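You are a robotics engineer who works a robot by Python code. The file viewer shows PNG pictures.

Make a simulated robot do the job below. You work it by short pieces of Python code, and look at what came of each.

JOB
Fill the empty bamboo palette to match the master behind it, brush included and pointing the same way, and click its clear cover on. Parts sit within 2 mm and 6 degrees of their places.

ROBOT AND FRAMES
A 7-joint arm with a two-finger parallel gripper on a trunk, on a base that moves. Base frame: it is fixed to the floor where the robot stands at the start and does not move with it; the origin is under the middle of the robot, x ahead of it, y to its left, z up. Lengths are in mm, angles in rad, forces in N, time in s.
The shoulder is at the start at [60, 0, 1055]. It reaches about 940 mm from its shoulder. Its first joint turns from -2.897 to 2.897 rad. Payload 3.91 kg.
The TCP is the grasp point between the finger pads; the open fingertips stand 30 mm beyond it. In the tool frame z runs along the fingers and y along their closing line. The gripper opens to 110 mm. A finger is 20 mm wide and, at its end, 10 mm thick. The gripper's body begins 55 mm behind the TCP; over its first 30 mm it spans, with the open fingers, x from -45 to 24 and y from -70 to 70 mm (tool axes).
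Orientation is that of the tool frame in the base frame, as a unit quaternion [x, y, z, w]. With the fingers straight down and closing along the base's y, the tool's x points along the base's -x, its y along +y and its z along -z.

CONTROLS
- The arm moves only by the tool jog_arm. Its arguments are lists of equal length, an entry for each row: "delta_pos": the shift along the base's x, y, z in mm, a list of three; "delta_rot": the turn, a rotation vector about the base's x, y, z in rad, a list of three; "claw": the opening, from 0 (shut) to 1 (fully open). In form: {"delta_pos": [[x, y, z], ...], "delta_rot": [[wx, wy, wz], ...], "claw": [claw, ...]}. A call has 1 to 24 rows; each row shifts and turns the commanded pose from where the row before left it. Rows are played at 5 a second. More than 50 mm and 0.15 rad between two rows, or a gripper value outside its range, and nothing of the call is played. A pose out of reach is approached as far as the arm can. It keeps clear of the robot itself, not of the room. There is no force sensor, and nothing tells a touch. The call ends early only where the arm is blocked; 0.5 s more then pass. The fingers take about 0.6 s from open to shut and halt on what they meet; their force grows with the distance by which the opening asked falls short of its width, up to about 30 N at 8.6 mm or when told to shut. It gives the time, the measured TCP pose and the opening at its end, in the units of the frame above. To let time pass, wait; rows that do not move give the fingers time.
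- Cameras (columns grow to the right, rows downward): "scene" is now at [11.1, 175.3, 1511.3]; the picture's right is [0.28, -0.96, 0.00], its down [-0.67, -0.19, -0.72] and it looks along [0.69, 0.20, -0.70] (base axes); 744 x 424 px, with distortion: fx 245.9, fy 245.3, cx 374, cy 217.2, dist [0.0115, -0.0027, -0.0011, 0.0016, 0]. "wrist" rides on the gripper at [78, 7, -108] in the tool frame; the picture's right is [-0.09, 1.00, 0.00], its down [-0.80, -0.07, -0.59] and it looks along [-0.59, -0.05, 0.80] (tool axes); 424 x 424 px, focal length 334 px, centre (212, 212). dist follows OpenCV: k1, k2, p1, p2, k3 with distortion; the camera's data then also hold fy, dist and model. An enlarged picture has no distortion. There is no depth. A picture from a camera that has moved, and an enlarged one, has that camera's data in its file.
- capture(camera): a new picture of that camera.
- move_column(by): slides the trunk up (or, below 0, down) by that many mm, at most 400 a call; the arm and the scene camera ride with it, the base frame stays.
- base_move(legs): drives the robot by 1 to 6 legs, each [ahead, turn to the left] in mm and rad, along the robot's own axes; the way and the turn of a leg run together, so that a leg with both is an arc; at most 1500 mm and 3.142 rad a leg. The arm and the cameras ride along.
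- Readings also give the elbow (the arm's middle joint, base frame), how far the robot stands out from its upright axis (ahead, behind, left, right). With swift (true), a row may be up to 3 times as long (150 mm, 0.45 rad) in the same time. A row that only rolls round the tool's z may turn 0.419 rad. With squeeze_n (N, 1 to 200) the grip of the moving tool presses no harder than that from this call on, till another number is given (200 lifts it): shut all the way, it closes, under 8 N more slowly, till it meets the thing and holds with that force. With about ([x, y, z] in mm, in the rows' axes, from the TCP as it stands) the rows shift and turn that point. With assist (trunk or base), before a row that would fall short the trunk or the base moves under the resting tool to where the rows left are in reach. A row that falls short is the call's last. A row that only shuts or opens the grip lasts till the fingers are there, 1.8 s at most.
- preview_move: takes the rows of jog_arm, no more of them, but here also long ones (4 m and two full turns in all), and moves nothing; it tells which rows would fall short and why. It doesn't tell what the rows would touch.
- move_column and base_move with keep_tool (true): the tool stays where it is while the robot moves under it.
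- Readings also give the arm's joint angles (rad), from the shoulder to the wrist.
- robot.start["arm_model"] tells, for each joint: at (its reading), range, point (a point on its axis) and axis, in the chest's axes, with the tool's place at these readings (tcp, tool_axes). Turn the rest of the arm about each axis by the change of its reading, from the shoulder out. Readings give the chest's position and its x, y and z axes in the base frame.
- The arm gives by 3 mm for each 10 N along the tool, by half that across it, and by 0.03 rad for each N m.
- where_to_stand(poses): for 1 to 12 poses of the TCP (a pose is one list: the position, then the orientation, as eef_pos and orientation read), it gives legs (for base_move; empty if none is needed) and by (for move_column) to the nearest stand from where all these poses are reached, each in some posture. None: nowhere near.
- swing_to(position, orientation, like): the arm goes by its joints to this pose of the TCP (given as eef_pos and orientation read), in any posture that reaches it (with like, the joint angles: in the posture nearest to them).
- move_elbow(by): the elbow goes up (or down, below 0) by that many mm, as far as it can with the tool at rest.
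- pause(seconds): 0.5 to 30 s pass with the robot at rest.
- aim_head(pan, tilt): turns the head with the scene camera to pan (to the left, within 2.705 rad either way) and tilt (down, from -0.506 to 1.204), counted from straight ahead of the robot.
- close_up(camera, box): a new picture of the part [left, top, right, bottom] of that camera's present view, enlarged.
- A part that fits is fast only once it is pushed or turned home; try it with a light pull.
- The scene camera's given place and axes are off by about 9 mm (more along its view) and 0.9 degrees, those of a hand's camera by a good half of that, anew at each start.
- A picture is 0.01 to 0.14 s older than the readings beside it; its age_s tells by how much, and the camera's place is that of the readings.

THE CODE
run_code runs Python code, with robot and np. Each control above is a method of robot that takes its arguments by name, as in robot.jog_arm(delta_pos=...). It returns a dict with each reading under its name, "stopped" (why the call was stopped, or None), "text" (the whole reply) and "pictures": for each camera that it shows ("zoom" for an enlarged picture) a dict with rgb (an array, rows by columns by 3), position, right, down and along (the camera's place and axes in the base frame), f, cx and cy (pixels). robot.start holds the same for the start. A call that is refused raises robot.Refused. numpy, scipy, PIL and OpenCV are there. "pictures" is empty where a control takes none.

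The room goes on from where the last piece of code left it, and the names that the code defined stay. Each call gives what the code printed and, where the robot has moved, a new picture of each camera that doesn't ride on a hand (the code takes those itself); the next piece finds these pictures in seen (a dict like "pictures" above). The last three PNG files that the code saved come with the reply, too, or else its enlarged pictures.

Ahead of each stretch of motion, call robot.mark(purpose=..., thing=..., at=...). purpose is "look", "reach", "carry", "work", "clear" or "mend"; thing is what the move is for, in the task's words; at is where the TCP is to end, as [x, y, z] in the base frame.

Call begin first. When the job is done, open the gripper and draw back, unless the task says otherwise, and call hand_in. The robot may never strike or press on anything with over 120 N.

Request:
begin()

```text
The code runs in /workdir/runs/start0.
clock: 0.0
eef_pos: [304.3, 277.3, 1196.9]
orientation: [0.0, 1.0, 0.0, 0.0]
opening: 110.1
joint angles: [-0.07, -0.066, 0.738, 1.827, 0.045, 1.365, 0.798]
elbow: [60.5, 25.7, 1438.4]
trunk travel left (down, up): [-500.0, 110.0]
robot x, y, heading: [0.8, -0.4, 0.003]
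stands out: [359.0, 250.0, 348.0, 258.0]
chest position: [0.7, 0.8, 1054.6]
chest axes: [[1.0, 0.0, 0.0], [0.0, 1.0, -0.0001], [0.0, 0.0001, 1.0]]
head pan, tilt: [0.279, 0.771]
at 0 s; pictures: scene
```

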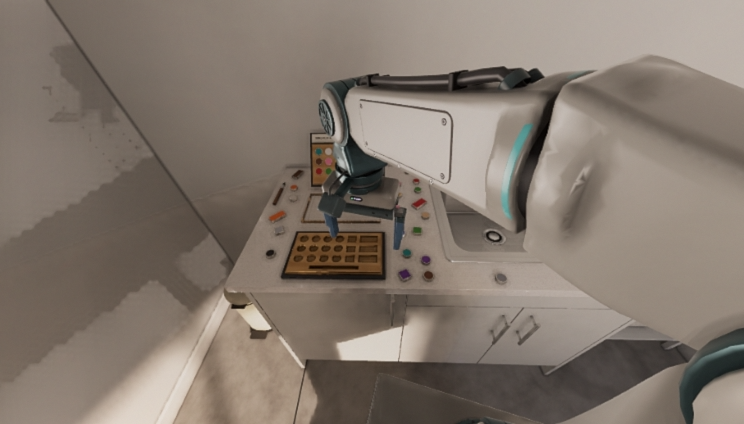

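```python
from PIL import Image
import cv2, json
print({k:(v if k not in ('pictures','text') else '') for k,v in robot.start.items()})
def save(p,name,scale=1):
    im=Image.fromarray(np.asarray(p['rgb']).astype(np.uint8))
    if scale!=1: im=im.resize((int(im.width*scale),int(im.height*scale)),Image.LANCZOS)
    im.save(name)
def meta(p): return {k:v for k,v in p.items() if k!='rgb'}
r=robot.capture(camera='wrist'); w0=r['pictures']['wrist']; save(w0,'w0.png',2); print(meta(w0))
r=robot.close_up(camera='scene',box=[240,120,460,300]); z0=r['pictures']['zoom']; save(z0,'z0.png'); print(meta(z0), z0['rgb'].shape)
print(meta(robot.start['pictures']['scene']))
```

```text
{'stopped': None, 'text': '', 'clock': 0.0, 'eef_pos': [304.3, 277.3, 1196.9], 'orientation': [0.0, 1.0, 0.0, 0.0], 'opening': 110.1, 'joint angles': [-0.07, -0.066, 0.738, 1.827, 0.045, 1.365, 0.798], 'elbow': [60.5, 25.7, 1438.4], 'trunk travel left (down, up)': [-500.0, 110.0], 'robot x, y, heading': [0.8, -0.4, 0.003], 'stands out': [359.0, 250.0, 348.0, 258.0], 'chest position': [0.7, 0.8, 1054.6], 'chest axes': [[1.0, 0.0, 0.0], [0.0, 1.0, -0.0001], [0.0, 0.0001, 1.0]], 'head pan, tilt': [0.279, 0.771], 'pictures': '', 'arm_model': {'at': [-0.07016, -0.06632, 0.73793, 1.82684, 0.04555, 1.36415, 0.79762], 'range': [[-2.86234, 2.86234], [-1.46608, 2.05949], [-2.56563, 2.56563], [0.03491, 2.56563], [-2.86234, 2.86234], [-2.00713, 2.00713], [-3.00197, 3.00197]], 'point': [[60.0, -0.1, -159.9], [60.0, -0.2, 0.1], [52.5, -0.7, 113.8], [60.9, 25.3, 381.1], [141.7, 110.5, 395.1], [304.4, 277.3, 346.2], [304.4, 277.3, 276.2]], 'axis': [[0.0, 0.0001, -1.0], [-0.0701, 0.9975, 0.0001], [-0.0661, -0.0048, 0.9978], [-0.7215, 0.691, -0.0444], [0.6836, 0.7005, -0.2051], [-0.7157, 0.6984, 0.0002], [-0.0001, 0.0001, -1.0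]], 'slides': [False, False, False, False, False, False, False], 'tcp': [304.3, 277.3, 141.2], 'tool_axes': [[-1.0, 0.0, 0.0001], [0.0, 1.0, 0.0001], [-0.0001, 0.0001, -1.0]]}}
{'position': array([ 226.8,  283.3, 1304.6]), 'right': array([ 8.91e-02,  9.96e-01, -9.00e-04]), 'down': array([ 0.801 , -0.071 ,  0.5945]), 'along': array([ 0.5921, -0.0536, -0.8041]), 'f': 334.5, 'cx': 212.0, 'cy': 212.0, 'age_s': 0.094}
{'position': array([  11.1,  175.3, 1511.3]), 'right': array([ 2.759e-01, -9.612e-01,  1.000e-04]), 'down': array([-0.6697, -0.1923, -0.7173]), 'along': array([ 0.6895,  0.1978, -0.6968]), 'f': 578.0, 'cx': 428.5, 'cy': 228.2, 'age_s': 0.107} (423, 744, 3)
{'position': array([  11.1,  175.3, 1511.3]), 'right': array([ 2.759e-01, -9.612e-01,  1.000e-04]), 'down': array([-0.6697, -0.1923, -0.7173]), 'along': array([ 0.6895,  0.1978, -0.6968]), 'f': 245.9, 'cx': 374.0, 'cy': 217.2, 'fy': 245.3, 'dist': array([ 0.0115, -0.0027, -0.0011,  0.0016,  0.    ]), 'model': 'radial', 'age_s': 0.107}
at 0 s; pictures: w0.png, z0.png
```

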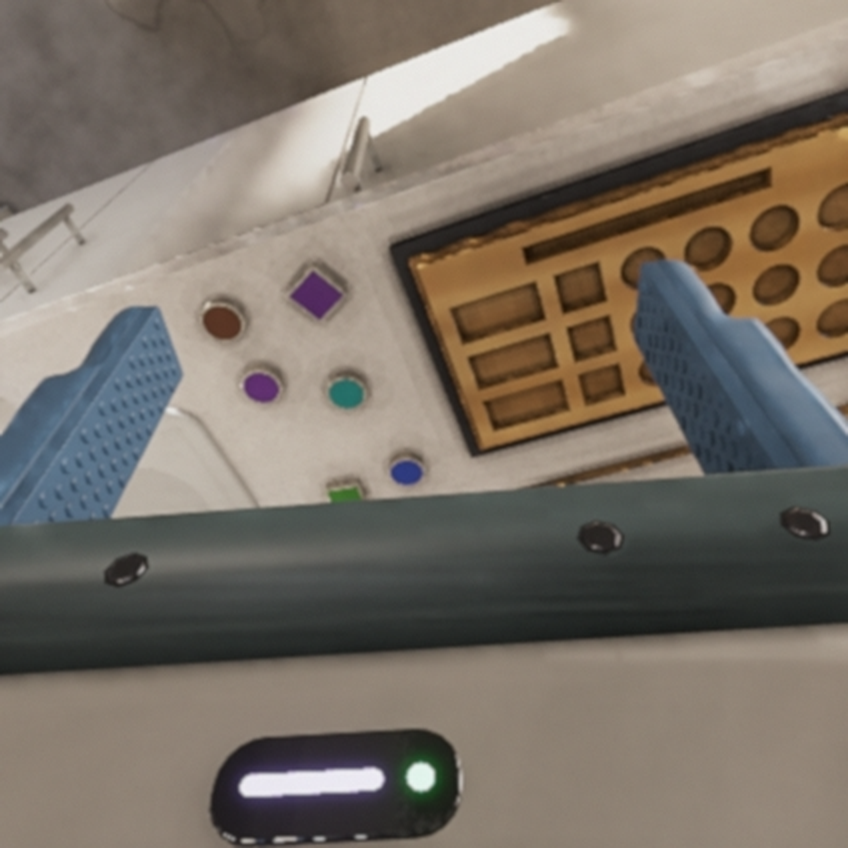

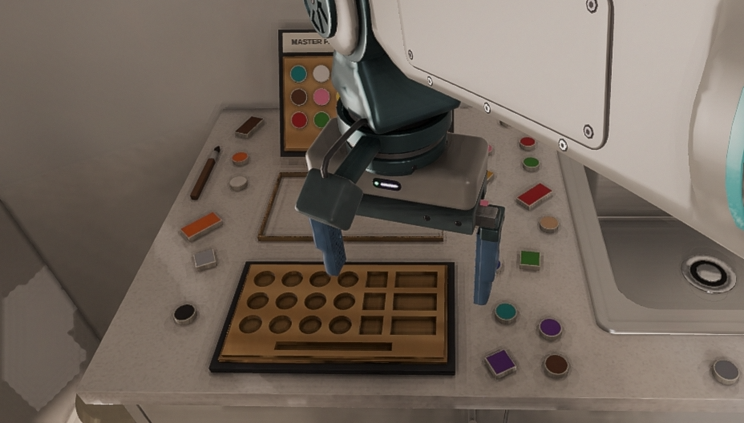

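```python
def ray(p,u,v):
    f=p['f']; fy=p.get('fy',f)
    if 'dist' in p:
        K=np.array([[f,0,p['cx']],[0,fy,p['cy']],[0,0,1]])
        x,y=cv2.undistortPoints(np.array([[[u,v]]],float),K,np.array(p['dist'],float))[0,0]
    else: x,y=(u-p['cx'])/f,(v-p['cy'])/fy
    d=np.array(p['along'])+x*np.array(p['right'])+y*np.array(p['down'])
    return np.array(p['position'],float),d/np.linalg.norm(d)
def onz(p,u,v,z):
    o,d=ray(p,u,v); return o+d*(z-o[2])/d[2]
def proj(p,X):
    X=np.asarray(X,float)-p['position']
    zc=X@p['along']; x=X@p['right']/zc; y=X@p['down']/zc
    if 'dist' in p:
        k1,k2,p1,p2,k3=p['dist']; r2=x*x+y*y; s=1+k1*r2+k2*r2*r2+k3*r2**3
        x,y=x*s+2*p1*x*y+p2*(r2+2*x*x), y*s+p1*(r2+2*y*y)+2*p2*x*y
    return np.stack([p['cx']+p['f']*x,p['cy']+p.get('fy',p['f'])*y],-1)
def tri(obs):
    A=np.zeros((3,3));b=np.zeros(3)
    R=[ray(*o) for o in obs]
    for o,d in R:
        M=np.eye(3)-np.outer(d,d);A+=M;b+=M@o
    X=np.linalg.solve(A,b)
    return X,[np.linalg.norm(np.cross(X-o,d)) for o,d in R]
np.set_printoptions(precision=2,suppress=True,linewidth=160)
for a,b in [((223/2,321/2),(556,365)),((262/2,387/2),(550,327)),((347/2,392/2),(505,312)),((316/2,293/2),(500,362)),((390/2,246/2),(455,372))]:
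    print(tri([(w0,*a),(z0,*b)]))
r=robot.close_up(camera='scene',box=[255,190,405,290]); z1=r['pictures']['zoom']; save(z1,'z1.png',2)
r=robot.close_up(camera='scene',box=[255,125,379,215]); z2=r['pictures']['zoom']; save(z2,'z2.png',2)
r=robot.close_up(camera='scene',box=[380,160,520,290]); z3=r['pictures']['zoom']; save(z3,'z3.png',2)
```

```text
(array([419.81, 133.97, 913.22]), [np.float64(0.2014589005462335), np.float64(0.2014589005461276)])
(array([471.03, 148.3 , 916.09]), [np.float64(0.08577953152516841), np.float64(0.08577953152503605)])
(array([479.66, 206.75, 915.94]), [np.float64(0.8312443613715926), np.float64(0.8312443613713966)])
(array([404.43, 198.79, 915.18]), [np.float64(0.4914000895698511), np.float64(0.49140008956975323)])
(array([381.46, 248.25, 906.48]), [np.float64(0.3465869915435189), np.float64(0.3465869915434766)])
at 0 s; pictures: z1.png, z2.png, z3.png
```

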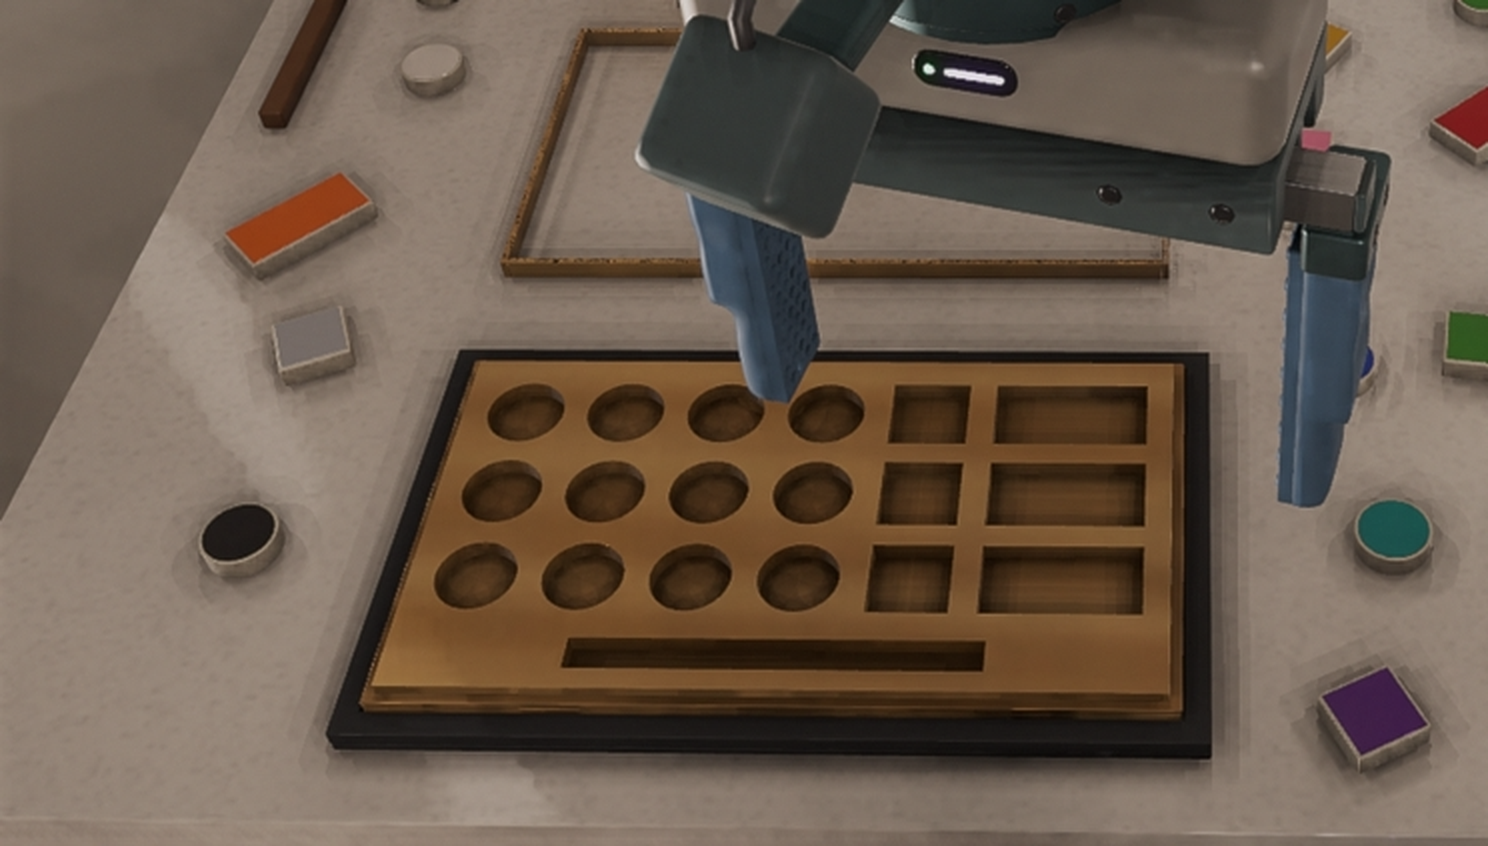

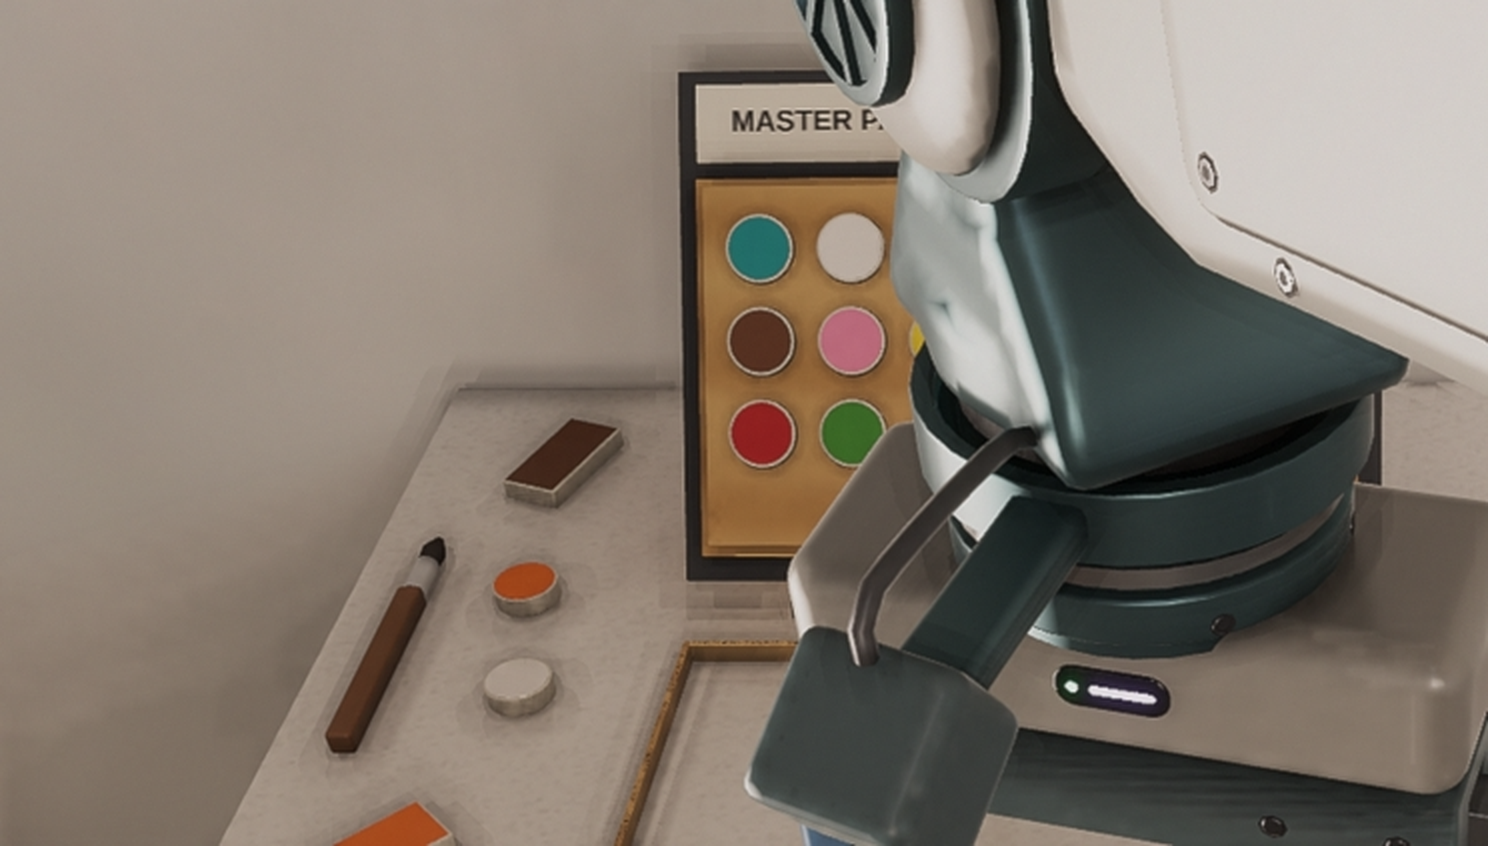

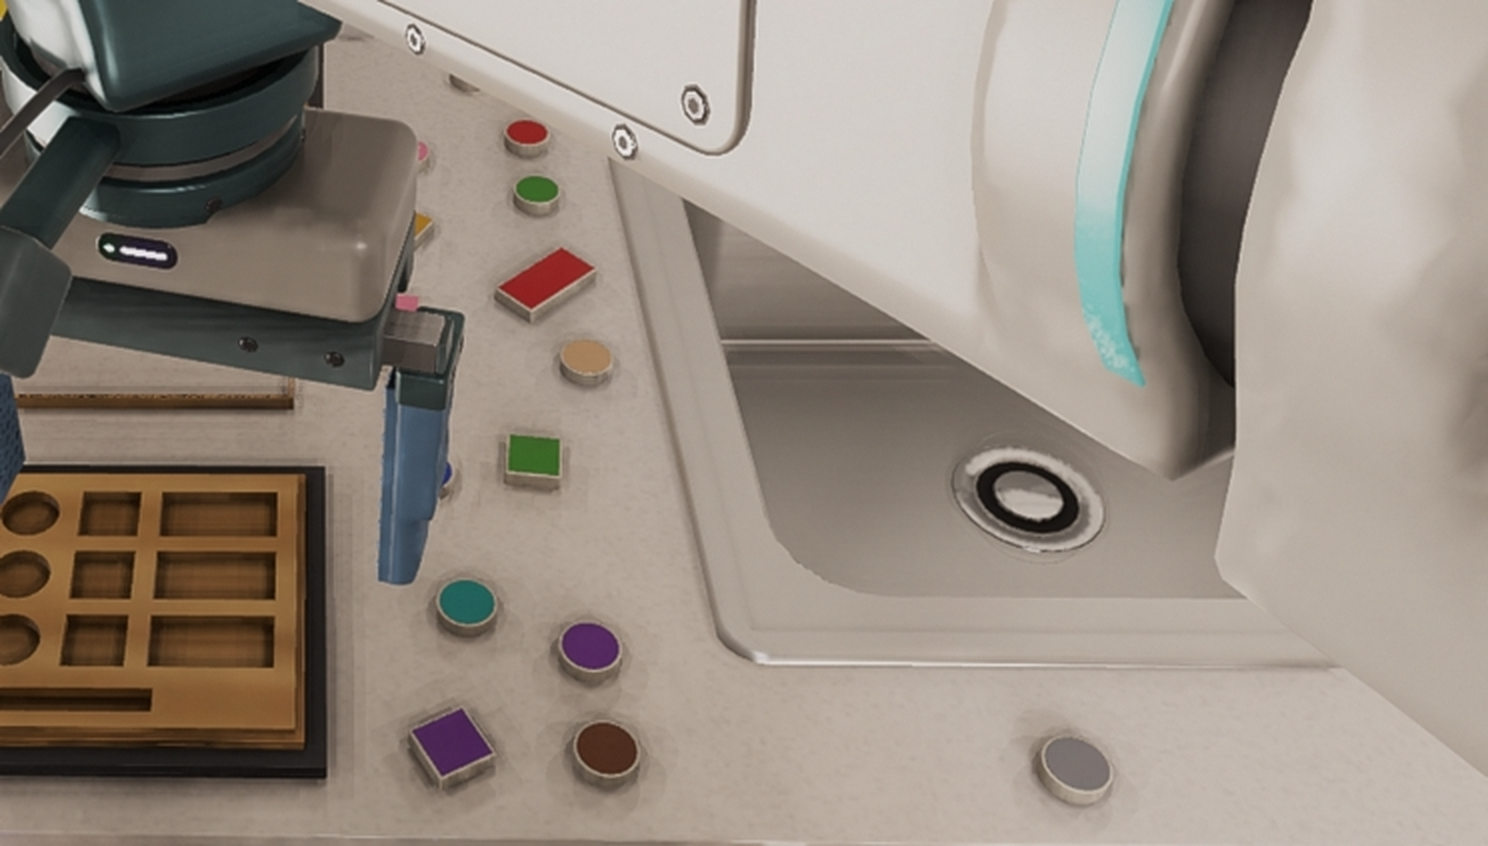

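```python
for nm,uv in dict(fl=(373,686),fr=(1170,694),br=(1174,364),bl=(474,361)).items():
    print(nm,onz(z1,uv[0]/2,uv[1]/2,925))
for nm,uv in dict(fl=(327,735),fr=(1211,744),br=(1209,353),bl=(460,351)).items():
    print('mat',nm,onz(z1,uv[0]/2,uv[1]/2,912))
for nm,uv in dict(fl=(502,262),fr=(1168,264),bl=(582,30)).items():
    print('cover',nm,onz(z1,uv[0]/2,uv[1]/2,917))
for nm,uv in dict(black=(240,532),gs=(311,338),ore=(298,218),wh=(433,64),br0=(272,113)).items():
    print(nm,onz(z1,uv[0]/2,uv[1]/2,915))
for nm,uv in dict(brown=(565,455),orange=(526,580),tip=(437,541),mbl=(688,580)).items():
    print(nm,onz(z2,uv[0]/2,uv[1]/2,915))
for nm,uv in dict(red=(527,132),gr=(536,189),grey=(1075,762)).items():
    print(nm,onz(z3,uv[0]/2,uv[1]/2,915))
r=robot.close_up(camera='wrist',box=[180,60,424,240]); save(r['pictures']['zoom'],'a.png',2); print(meta(r['pictures']['zoom']),r['pictures']['zoom']['rgb'].shape)
r=robot.close_up(camera='wrist',box=[90,110,230,250]); save(r['pictures']['zoom'],'b.png',2)
```

```text
fl [315.64 517.95 925.  ]
fr [385.35 263.99 925.  ]
br [527.15 300.25 925.  ]
bl [455.13 556.63 925.  ]
mat fl [301.28 530.27 912.  ]
mat fr [378.77 247.99 912.  ]
mat br [547.95 291.37 912.  ]
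mat bl [468.2  572.91 912.  ]
cover fl [512.86 577.32 917.  ]
cover fr [586.07 318.22 917.  ]
cover bl [657.81 613.93 917.  ]
black [365.22 603.36 915.  ]
gs [456.02 630.34 915.  ]
ore [514.47 672.31 915.  ]
wh [619.38 668.69 915.  ]
br0 [569.9  719.54 915.  ]
brown [768.87 729.44 915.  ]
orange [680.49 699.81 915.  ]
tip [694.75 750.71 915.  ]
mbl [699.45 633.79 915.  ]
red [858.71 237.86 915.  ]
gr [801.78 223.35 915.  ]
grey [468.05 -59.65 915.  ]
{'position': array([ 226.8,  283.3, 1304.6]), 'right': array([ 0.09,  1.  , -0.  ]), 'down': array([ 0.8 , -0.07,  0.59]), 'along': array([ 0.59, -0.05, -0.8 ]), 'f': 581.3, 'cx': 55.6, 'cy': 319.7, 'age_s': 0.094} (424, 424, 3)
at 0 s; pictures: a.png, b.png
```

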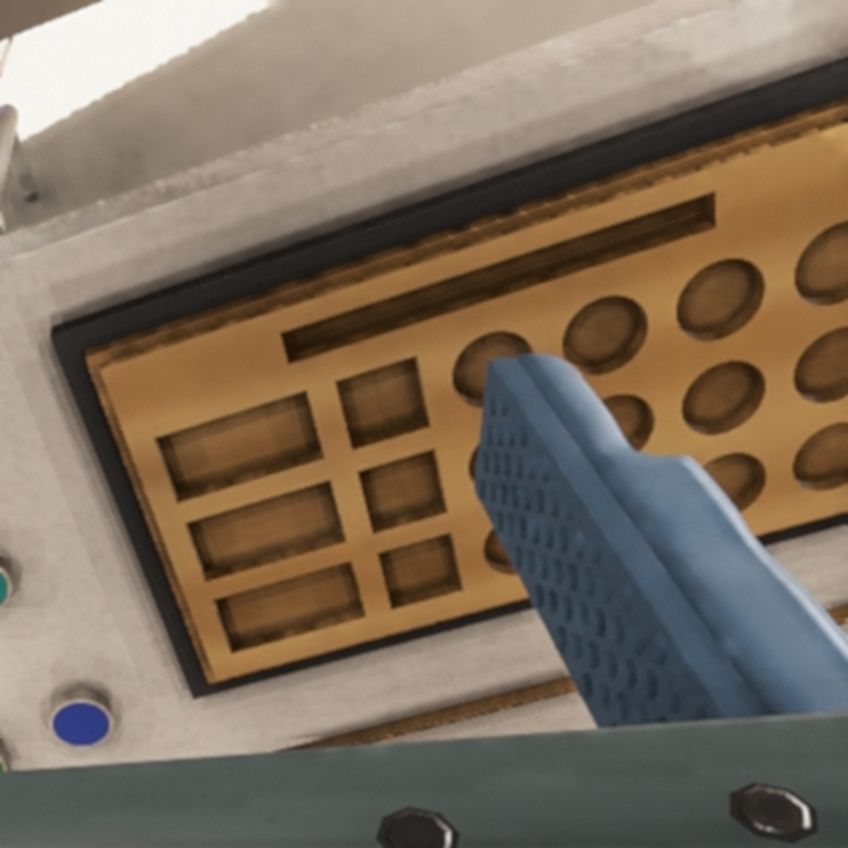

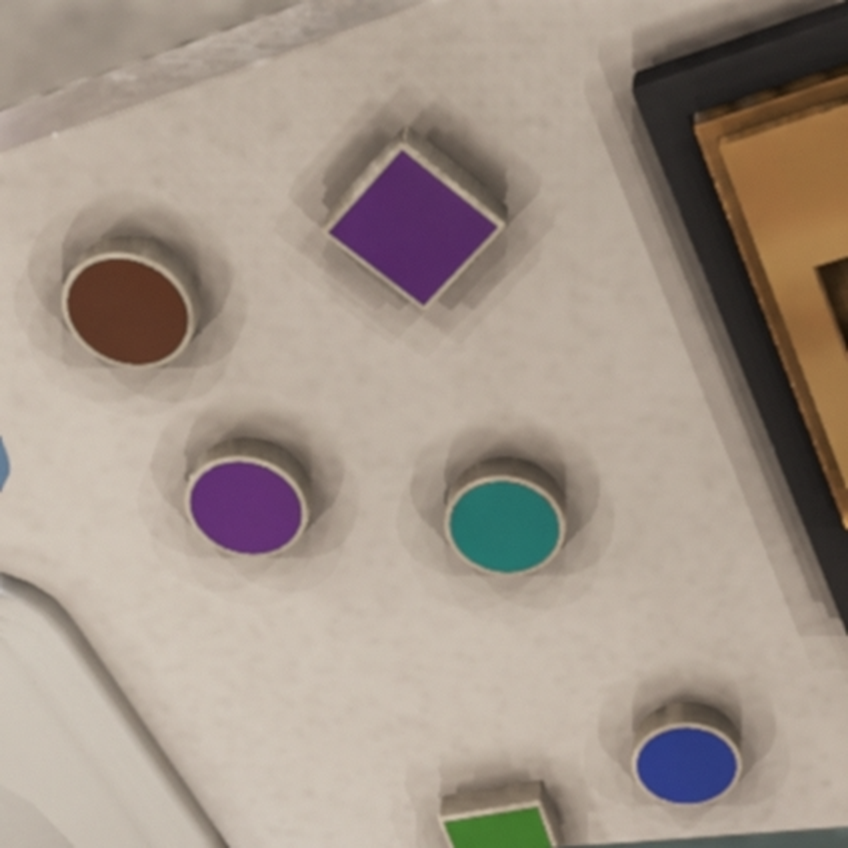

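```python
import time
from scipy.spatial.transform import Rotation as Rot, Slerp
R0=Rot.from_quat([0,1,0,0])
def RY(yaw,tilt=0):  # yaw about z; tilt>0 leans the fingers outward (tips ahead)
    return Rot.from_rotvec([0,0,yaw])*Rot.from_rotvec([0,-tilt,0])*R0
S=dict(pos=np.array(robot.start['eef_pos']),rot=Rot.from_quat(robot.start['orientation']),claw=1.0,last=robot.start)
def show(r):
    q=Rot.from_quat(r['orientation'])
    print('t',r['clock'],'pos',r['eef_pos'],'err',np.array(r['eef_pos'])-S['pos'],'rerr(mrad)',(q*S['rot'].inv()).as_rotvec()*1000,'open',r['opening'],'stop',r['stopped'],'j',r['joint angles'],'chest',r['chest position'])
def rows_to(P,Rs,C):
    dp=[];dr=[];p=S['pos'];q=S['rot']
    for a,b in zip(P,Rs):
        dp.append((np.array(a)-p).tolist());dr.append((b*q.inv()).as_rotvec().tolist());p=np.array(a);q=b
    return dict(delta_pos=dp,delta_rot=dr,claw=[float(np.clip(c,0,1)) for c in C])
def play(P,Rs,C,**kw):
    r=robot.jog_arm(**rows_to(P,Rs,C),**kw)
    S.update(pos=np.array(P[-1],float),rot=Rs[-1],claw=C[-1],last=r)
    show(r)
    if r['stopped']: print(r['text'])
    return r
def ease(n):
    t=np.arange(1,n+1)/n
    return 0.5*t+0.5*(3*t**2-2*t**3)
def line(pos,rot=None,claw=None,step=38,n=None,**kw):
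    pos=np.array(pos,float); rot=S['rot'] if rot is None else rot; claw=S['claw'] if claw is None else claw
    ang=(rot*S['rot'].inv()).magnitude()
    if n is None: n=int(max(1,np.ceil(np.linalg.norm(pos-S['pos'])/step),np.ceil(ang/0.115)))
    s=ease(n); sl=Slerp([0,1],Rot.concatenate([S['rot'],rot]))
    return play([S['pos']+(pos-S['pos'])*k for k in s],[sl(min(k,1)) for k in s],[S['claw']+(claw-S['claw'])*k for k in s],**kw)
A0=0.272
robot.mark(purpose='look',thing='master palette and the loose pans',at=[400,10,1120])
r=line([400,10,1120],RY(A0),0.45)
print(r['text'])
```

```text
t 2.1 pos [398.3, 9.8, 1120.6] err [-1.7 -0.2  0.6] rerr(mrad) [ 5.4   4.78 -1.21] open 49.0 stop None j [0.185, -0.087, 0.201, 2.086, 0.024, 1.147, -0.265] chest [0.5, 0.8, 1054.6]
clock: 2.1
eef_pos: [398.3, 9.8, 1120.6]
orientation: [-0.135, 0.991, 0.003, -0.002]
opening: 49.0
joint angles: [0.185, -0.087, 0.201, 2.086, 0.024, 1.147, -0.265]
elbow: [62.3, 6.7, 1433.9]
joints allow a turn about the tool's z of: [3.316, -2.793]
trunk travel left (down, up): [-500.0, 110.0]
robot x, y, heading: [0.8, -0.4, 0.003]
stands out: [446.0, 250.0, 264.0, 258.0]
chest position: [0.5, 0.8, 1054.6]
chest axes: [[1.0, 0.0, 0.0002], [0.0, 1.0, -0.0002], [-0.0002, 0.0002, 1.0]]
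head pan, tilt: [0.279, 0.771]
at 2 s; pictures: scene
```

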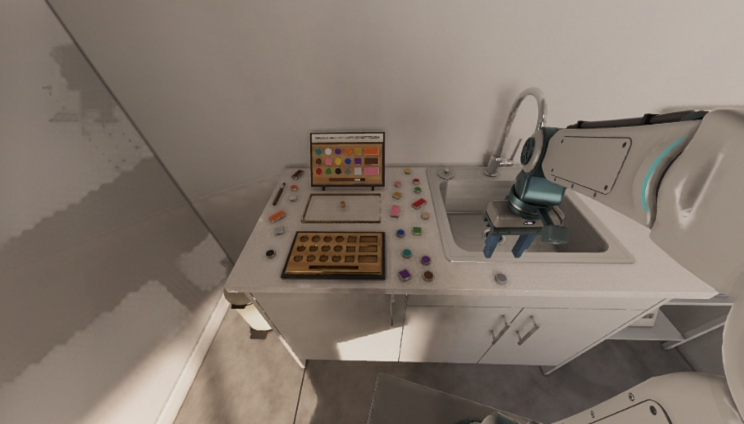

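```python
def zoom(cam,box,name=None,s=2):
    p=robot.close_up(camera=cam,box=[float(b) for b in box])['pictures']['zoom']
    if name: save(p,name,s)
    return p
sc1=seen['scene']
zm=zoom('scene',[290,125,410,195],'zm.png')
zr=zoom('scene',[340,160,470,234],'zr.png')
zall=zoom('scene',[240,150,460,290],'zall.png')
w1=robot.capture(camera='wrist')['pictures']['wrist']
```

```text
at 2 s; pictures: zm.png, zr.png, zall.png
```

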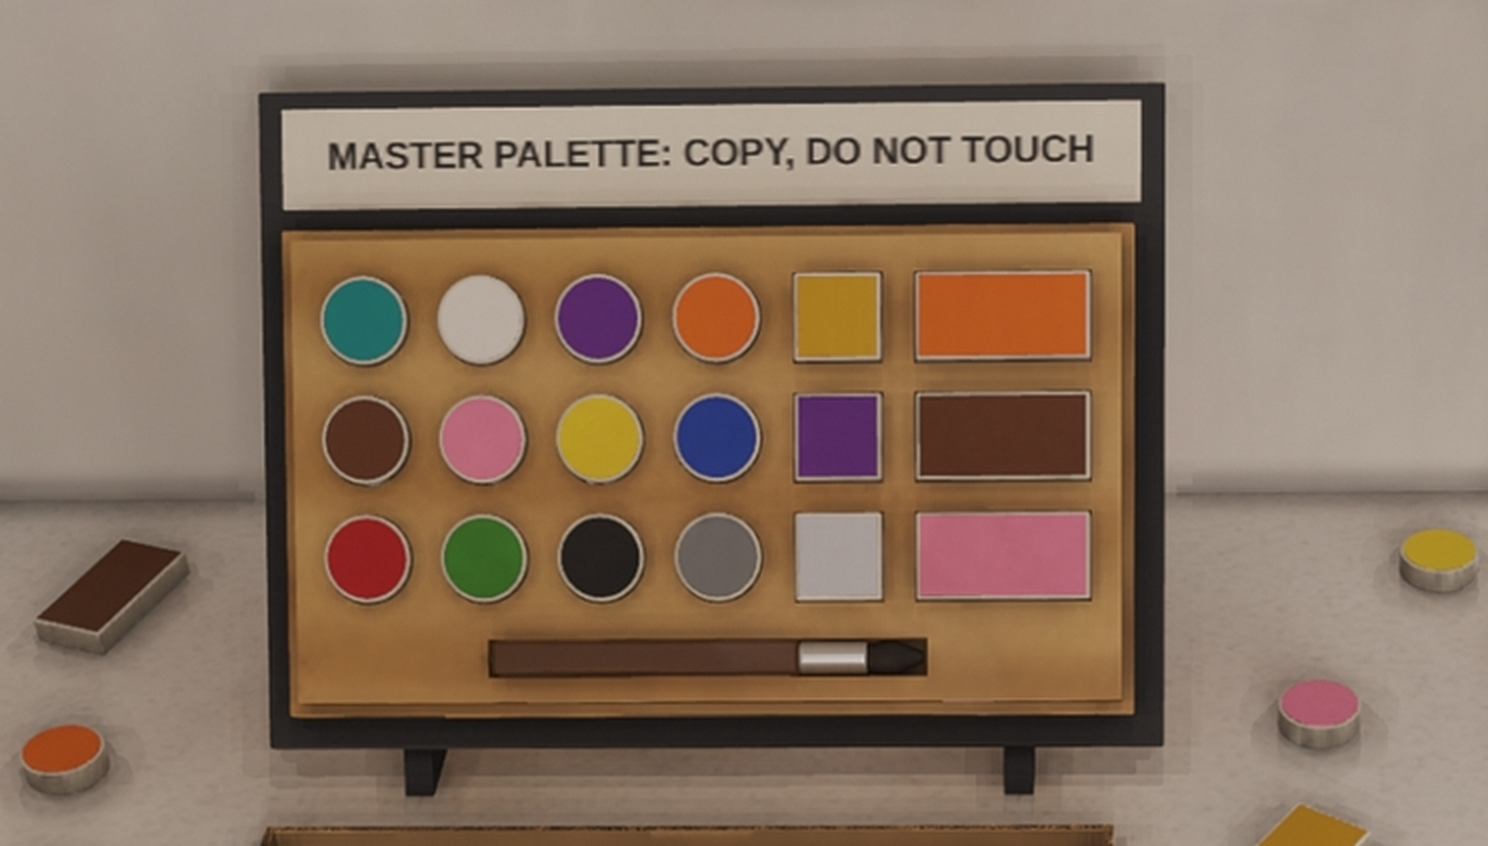

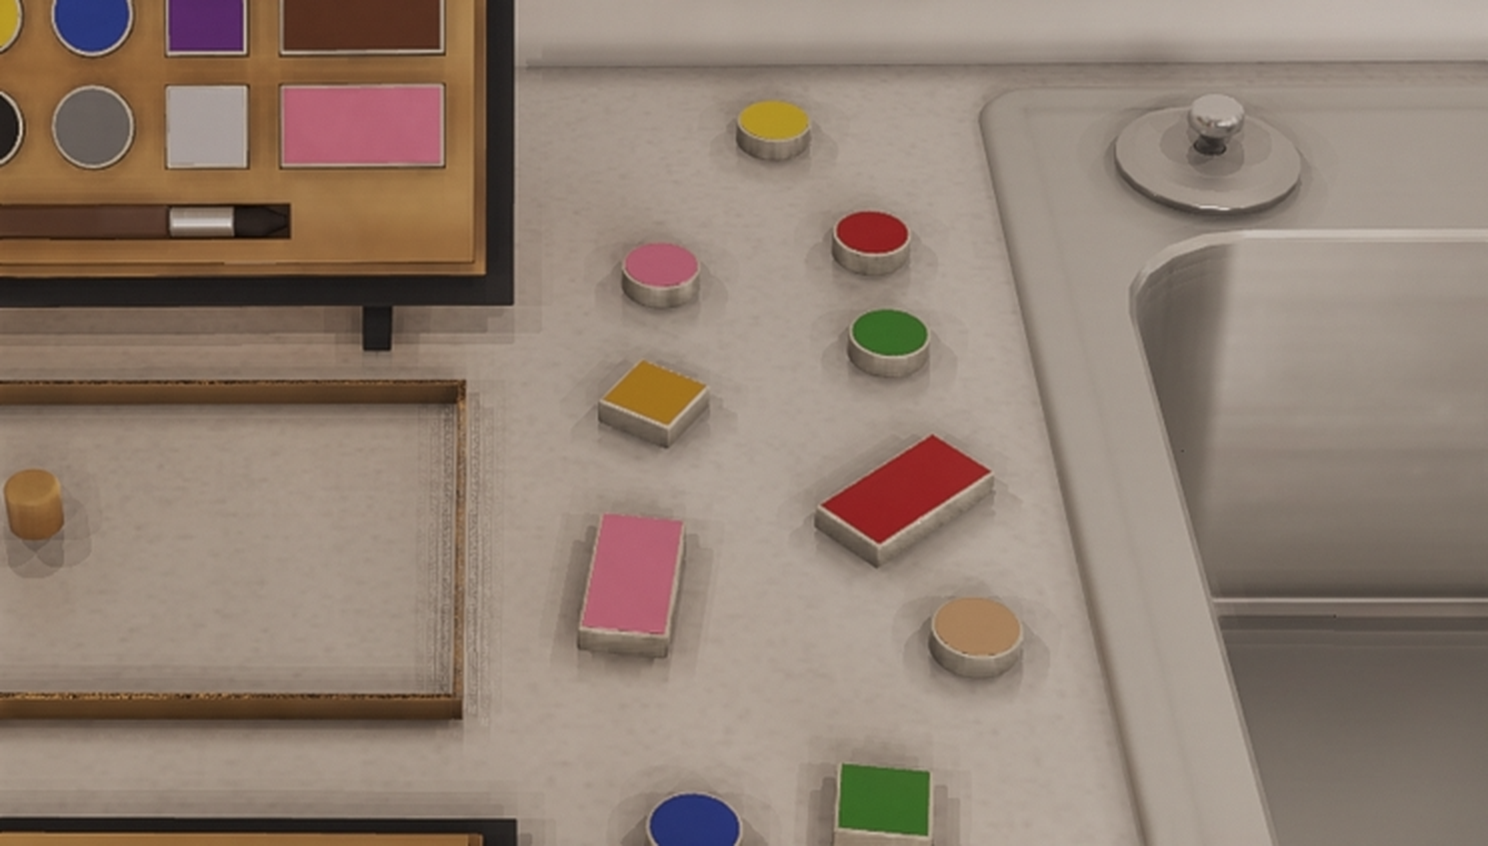

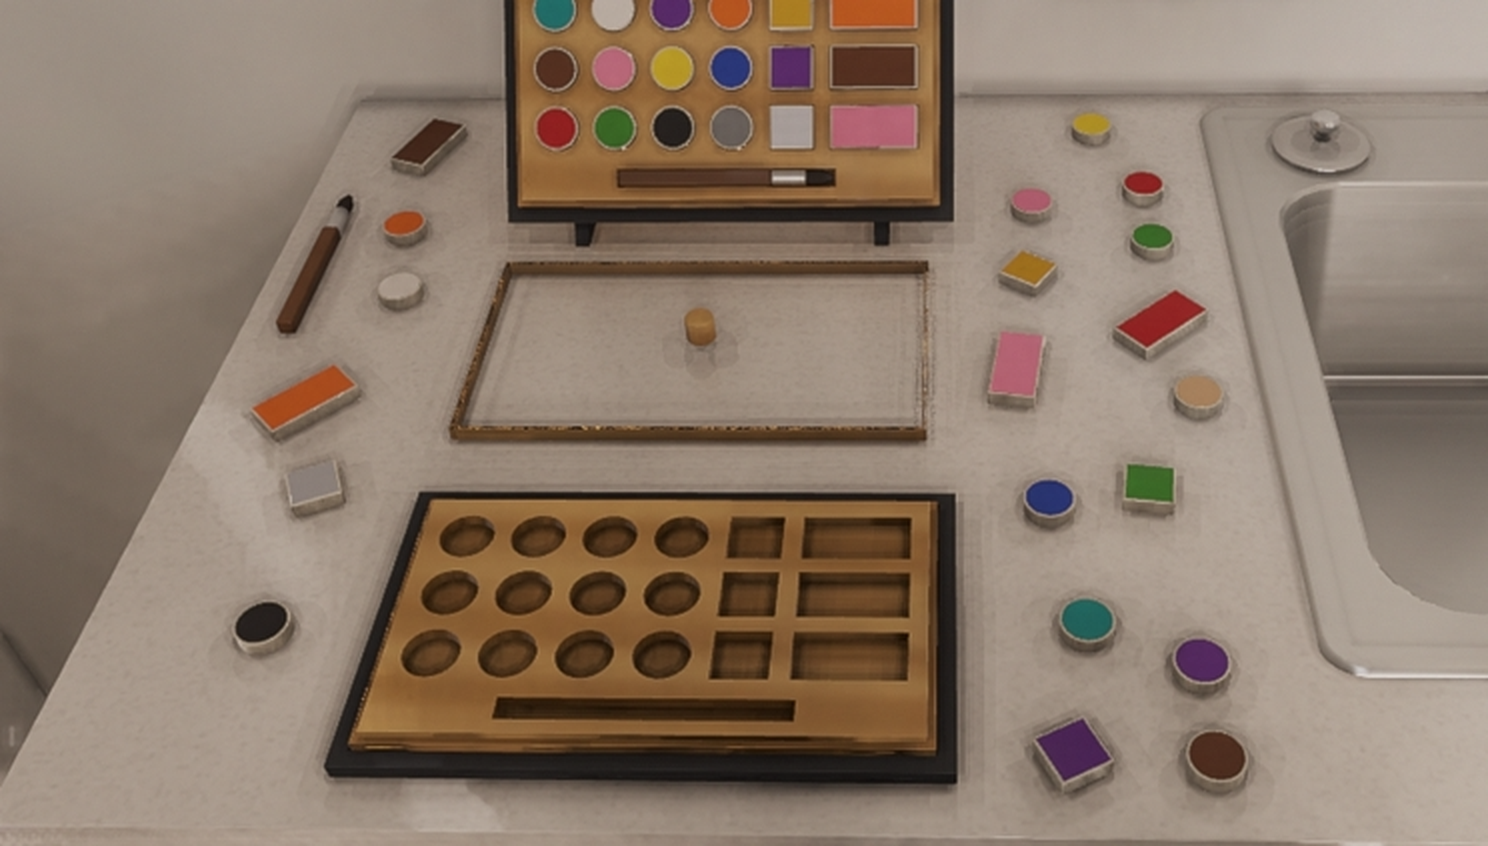

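```python
U=np.array([np.cos(A0),np.sin(A0),0]);V=np.array([-np.sin(A0),np.cos(A0),0])
def uv(X): return np.array([X@U,X@V,X[2]])
def xy(u,v,z): return u*U+v*V+np.array([0,0,z])
px=dict(teal=(1087,618),white=(400,287),purple=(1202,660),orange=(404,223),brown=(1217,755),pink=(1031,200),yellow=(1091,124),blue=(1049,497),red=(1143,182),green=(1152,235),black=(262,621),
 gold_s=(1028,267),purple_s=(1073,749),silver_s=(313,480),orange_r=(304,397),brown_r=(429,143),pink_r=(1017,363),red_r=(1161,320),tan=(1198,391),green_s=(1150,483),b0=(287,324),b1=(349,197))
P0={k:onz(zall,a/2,b/2,915) for k,(a,b) in px.items()}
P0['grey']=onz(z3,1075/2,762/2,915)
for k,v in P0.items(): print(k,v,uv(v))
for k,(a,b,z) in dict(knob=(700,318,935),wall=(1000,95,905),wall2=(362,98,905),edgeL=(0,812,905),front=(700,835,905),front2=(1400,838,905),mfoot=(882,245,905),mfootl=(583,245,905),sinkc=(1340,676,905)).items():
    print(k,uv(onz(zall,a/2,b/2,z)))
for z in (200,250,300,350,400): print(z,onz(sc1,377,374,z),onz(sc1,480,408,z),onz(sc1,368,422,z))
for a,b in [(305,367),(400,362),(545,367)]: print('cab',uv(onz(sc1,a,b,100)),uv(onz(sc1,a,b,0)))
zb=zoom('scene',[200,240,600,424],'zb.png')
zl=zoom('scene',[0,100,330,424],'zl.png')
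```

```text
teal [481.42 206.82 915.  ] [519.29  69.88 915.  ]
white [619.27 669.53 915.  ] [776.38 478.54 915.  ]
purple [471.54 147.91 915.  ] [493.94  15.78 915.  ]
orange [679.21 700.24 915.  ] [842.37 492.02 915.  ]
brown [419.5  134.19 915.  ] [440.13  16.55 915.  ]
pink [818.4  307.74 915.  ] [870.99  76.56 915.  ]
yellow [919.65 285.57 915.  ] [962.56  28.   915.  ]
blue [556.81 241.73 915.  ] [601.28  83.25 915.  ]
red [859.66 238.59 915.  ] [892.16  -1.14 915.  ]
green [802.68 223.63 915.  ] [833.25  -0.24 915.  ]
black [365.37 604.22 915.  ] [514.27 483.85 915.  ]
gold_s [747.73 294.55 915.  ] [799.37  82.84 915.  ]
purple_s [404.24 199.04 915.  ] [442.86  83.12 915.  ]
silver_s [457.81 632.11 915.  ] [610.8  485.87 915.  ]
orange_r [514.49 672.84 915.  ] [676.34 509.88 915.  ]
brown_r [767.19 729.76 915.  ] [935.04 496.82 915.  ]
pink_r [657.17 281.68 915.  ] [708.68  94.77 915.  ]
red_r [719.68 205.28 915.  ] [748.37   4.38 915.  ]
tan [662.67 175.11 915.  ] [685.35  -9.35 915.  ]
green_s [582.23 190.69 915.  ] [612.05  27.26 915.  ]
b0 [568.52 718.1  915.  ] [740.54 538.96 915.  ]
b1 [694.81 750.31 915.  ] [870.84 536.06 915.  ]
grey [468.05 -59.65 915.  ] [ 434.81 -183.2   915.  ]
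knob [724.92 283.08 935.  ]
wall [1015.9    90.21  905.  ]
wall2 [1008.13  565.82  905.  ]
edgeL [412.19 575.1  905.  ]
front [402.98 253.88 905.  ]
front2 [403.86 -61.96 905.  ]
mfoot [834.14 176.4  905.  ]
mfootl [832.62 373.64 905.  ]
sinkc [492.12 -53.48 905.  ]
200 [312.72 248.09 200.  ] [ 314.31 -203.18  200.  ] [138.33 238.43 200.  ]
250 [301.21 245.32 250.  ] [ 302.74 -188.74  250.  ] [133.47 236.02 250.  ]
300 [289.7  242.54 300.  ] [ 291.17 -174.31  300.  ] [128.62 233.62 300.  ]
350 [278.2  239.76 350.  ] [ 279.6  -159.88  350.  ] [123.76 231.21 350.  ]
400 [266.69 236.99 400.  ] [ 268.03 -145.45  400.  ] [118.9 228.8 400. ]
cab [419.14 517.64 100.  ] [444.75 542.56   0.  ]
cab [445.73  36.37 100.  ] [473.23  27.19   0.  ]
cab [ 431.84 -689.73  100.  ] [ 458.36 -750.36    0.  ]
at 2 s; pictures: zb.png, zl.png
```

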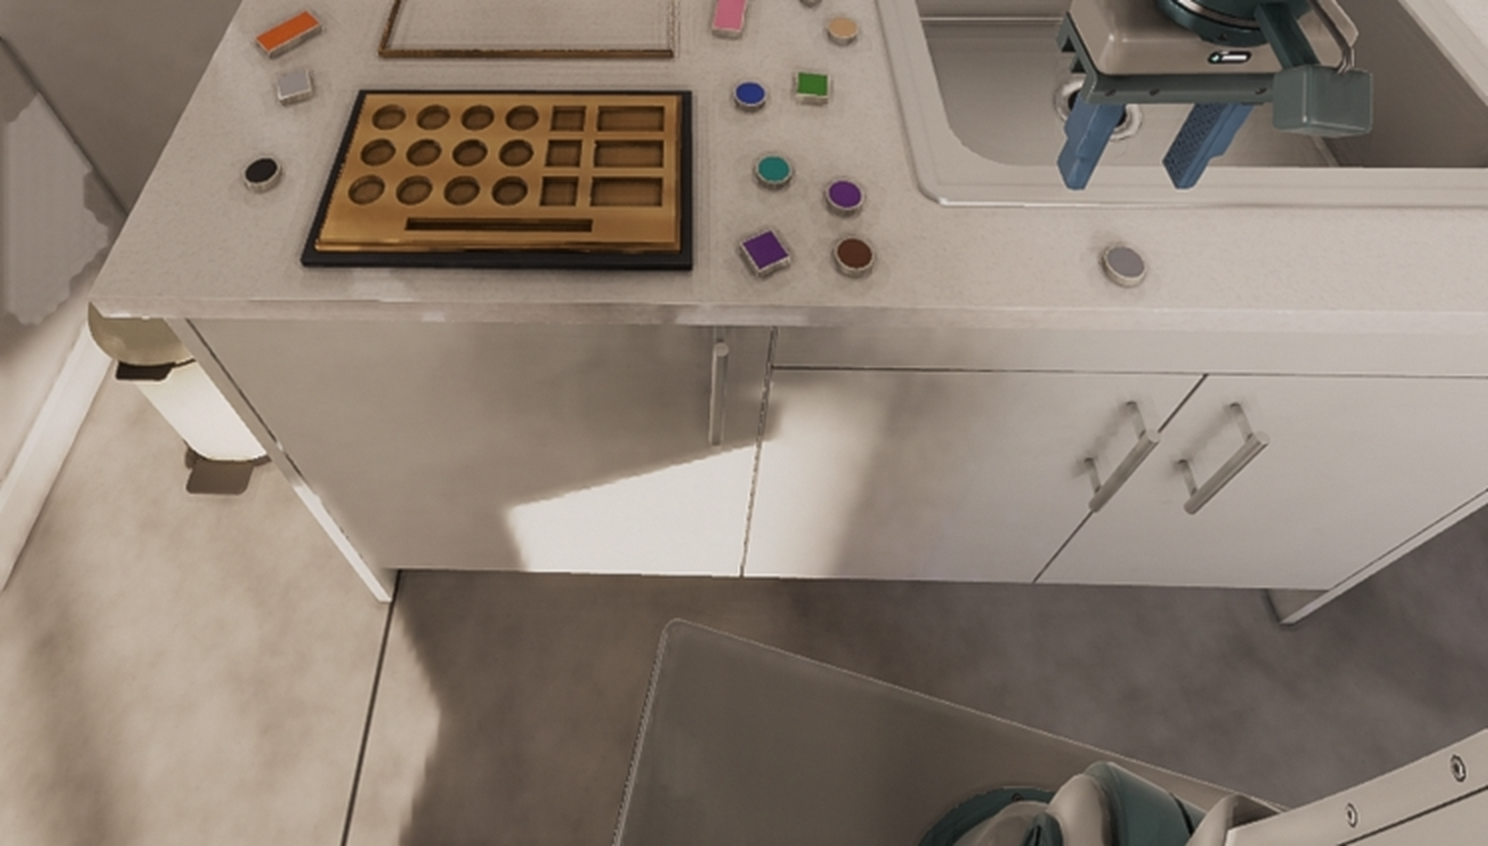

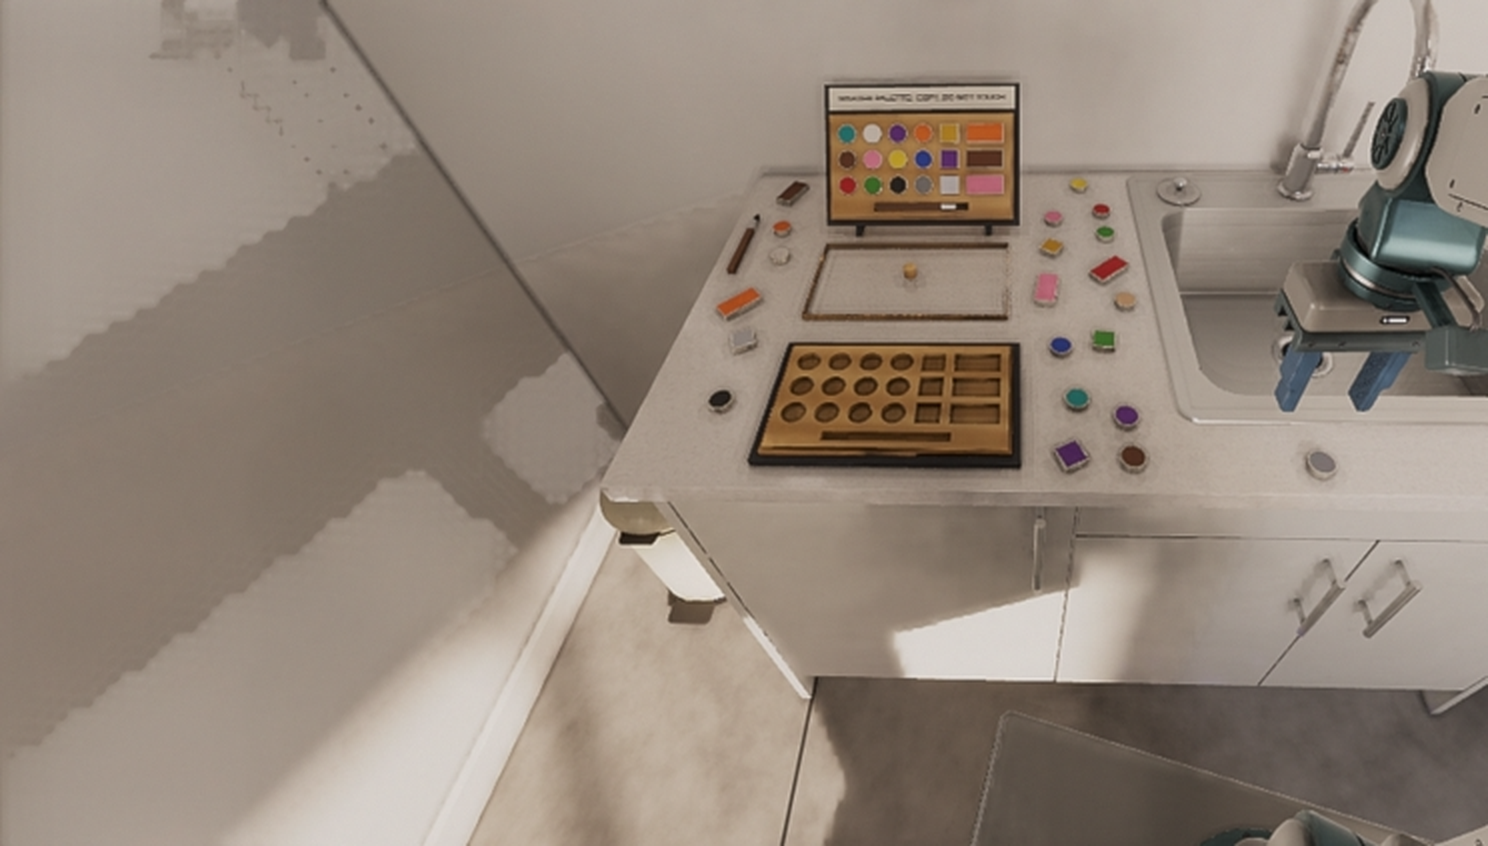

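```python
def pose(name,yaw,tilt,z=940):
    R=RY(A0+yaw,tilt); tip=np.array([*P0[name][:2],910]); p=tip-R.apply([0,0,30])
    return [*p,*R.as_quat()]
for names in [[('yellow',0,0.3)],[('yellow',0,0.0)],[('yellow',-0.2,0.45),('brown_r',-0.4,0.45),('grey',0,0),('brown',0,0),('black',0,0)]]:
    try: print(robot.where_to_stand(poses=[[float(x) for x in pose(*n)] for n in names])['text'])
    except Exception as e: print(e)
# master by PnP, using the palette's size
obj=np.array([[0,0,0],[264,0,0],[264,146,0],[0,146,0]],float)
img=np.array([[298,703],[1121,700],[1121,233],[291,239]],float)/2
K=np.array([[zm['f'],0,zm['cx']],[0,zm['f'],zm['cy']],[0,0,1]])
ok,rv,tv=cv2.solvePnP(obj,img,K,None,flags=cv2.SOLVEPNP_IPPE)
Rc=np.array([zm['right'],zm['down'],zm['along']]).T
Rm=Rc@cv2.Rodrigues(rv)[0]; tm=Rc@tv[:,0]+zm['position']
print(uv(tm),[uv(Rm[:,i]) for i in range(3)])
def onplane(p,a,b,o,n):
    oo,d=ray(p,a,b); return oo+d*((o-oo)@n)/(d@n)
for a,b in [(271,748),(1164,745),(1165,83),(259,93)]: print(uv(onplane(zm,a/2,b/2,tm-Rm[:,2]*12,Rm[:,2])))
```

```text
legs: [[0.0, 0.464], [167.7, 0.0], [0.0, -0.202]]
by: 0.0
legs: None
by: None
legs: [[0.0, 1.374], [382.4, 0.0], [0.0, -1.112]]
by: 0.0
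[834.33 408.23 940.08] [array([-0.02, -1.  ,  0.03]), array([0.64, 0.  , 0.77]), array([-0.77,  0.03,  0.64])]
[834.88 420.54 921.38]
[828.37 130.01 929.2 ]
[ 962.33  131.38 1088.88]
[ 969.06  421.53 1081.33]
at 2 s; pictures: scene
```

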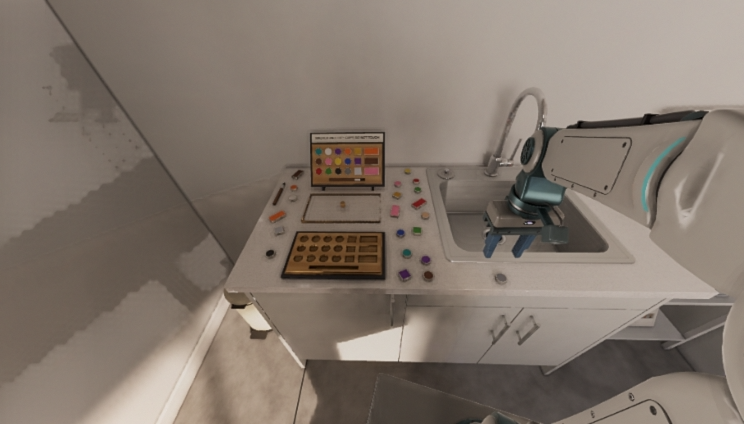

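```python
print('left wall',uv(onz(zl,300,255,0)),uv(onz(zl,215,423,0)),'bin',uv(onz(zl,345,310,0)))
robot.mark(purpose='reach',thing='stand in front of the empty palette',at=[float(x) for x in xy(510,260,1120)])
r=robot.base_move(legs=[[0,A0+np.pi/2-0.003],[140,0],[110*np.pi/2,-np.pi/2]])
print(r['text'])
print(uv(np.array([*r['robot x, y, heading'][:2],0])),uv(np.array(r['eef_pos'])))
```

```text
left wall [ 858.26 1168.02   -0.  ] [ 201.22 1183.13    0.  ] bin [593.78 847.08   0.  ]
clock: 11.8
eef_pos: [411.8, 388.8, 1120.1]
orientation: [-0.271, 0.963, 0.001, -0.002]
opening: 49.0
joint angles: [0.183, -0.089, 0.202, 2.087, 0.021, 1.145, -0.262]
elbow: [92.4, 293.8, 1434.3]
trunk travel left (down, up): [-500.0, 110.0]
robot x, y, heading: [31.1, 267.4, 0.279]
stands out: [446.0, 258.0, 264.0, 258.0]
chest position: [32.3, 268.7, 1054.4]
chest axes: [[0.9623, 0.2721, -0.0002], [-0.2721, 0.9623, -0.0001], [0.0002, 0.0002, 1.0]]
head pan, tilt: [0.279, 0.771]
[101.8  249.21   0.  ] [ 501.11  263.87 1120.1 ]
at 12 s; pictures: scene
```

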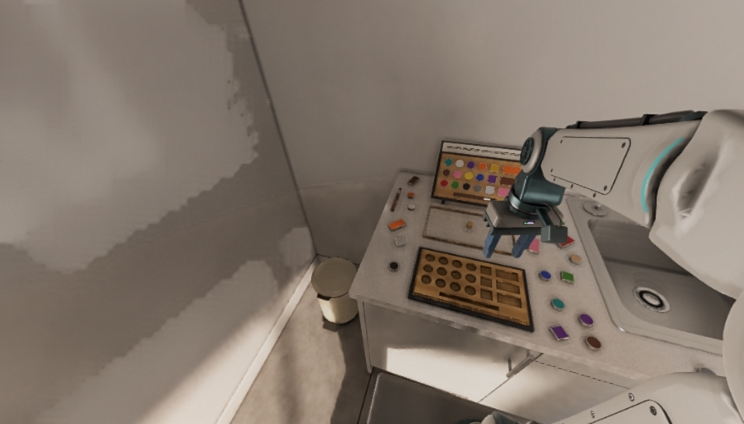

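```python
S.update(pos=np.array(r['eef_pos']),rot=Rot.from_quat(r['orientation']),last=r)
sc2=seen['scene']
zb2=zoom('scene',[330,300,560,424],'zb2.png')
robot.mark(purpose='look',thing='empty palette',at=r['eef_pos'])
r=robot.aim_head(pan=-0.15,tilt=0.9); print(r['text'])
S['last']=r
w2=robot.capture(camera='wrist')['pictures']['wrist']; save(w2,'w2.png',2); print(meta(w2))
```

```text
clock: 13.1
eef_pos: [411.6, 388.6, 1120.2]
orientation: [-0.271, 0.963, 0.0, -0.002]
opening: 49.0
joint angles: [0.185, -0.089, 0.202, 2.087, 0.021, 1.145, -0.262]
elbow: [92.4, 293.8, 1434.3]
trunk travel left (down, up): [-500.0, 110.0]
robot x, y, heading: [31.1, 267.4, 0.279]
stands out: [446.0, 258.0, 258.0, 258.0]
chest position: [32.1, 268.6, 1054.4]
chest axes: [[0.9623, 0.2721, 0.0], [-0.2721, 0.9623, -0.0001], [0.0, 0.0001, 1.0]]
head pan, tilt: [-0.15, 0.902]
{'position': array([ 344.2,  351.6, 1229.5]), 'right': array([-0.44,  0.9 ,  0.  ]), 'down': array([0.72, 0.35, 0.59]), 'along': array([ 0.53,  0.26, -0.81]), 'f': 334.5, 'cx': 212.0, 'cy': 212.0, 'age_s': 0.098}
at 13 s; pictures: scene, zb2.png, w2.png
```

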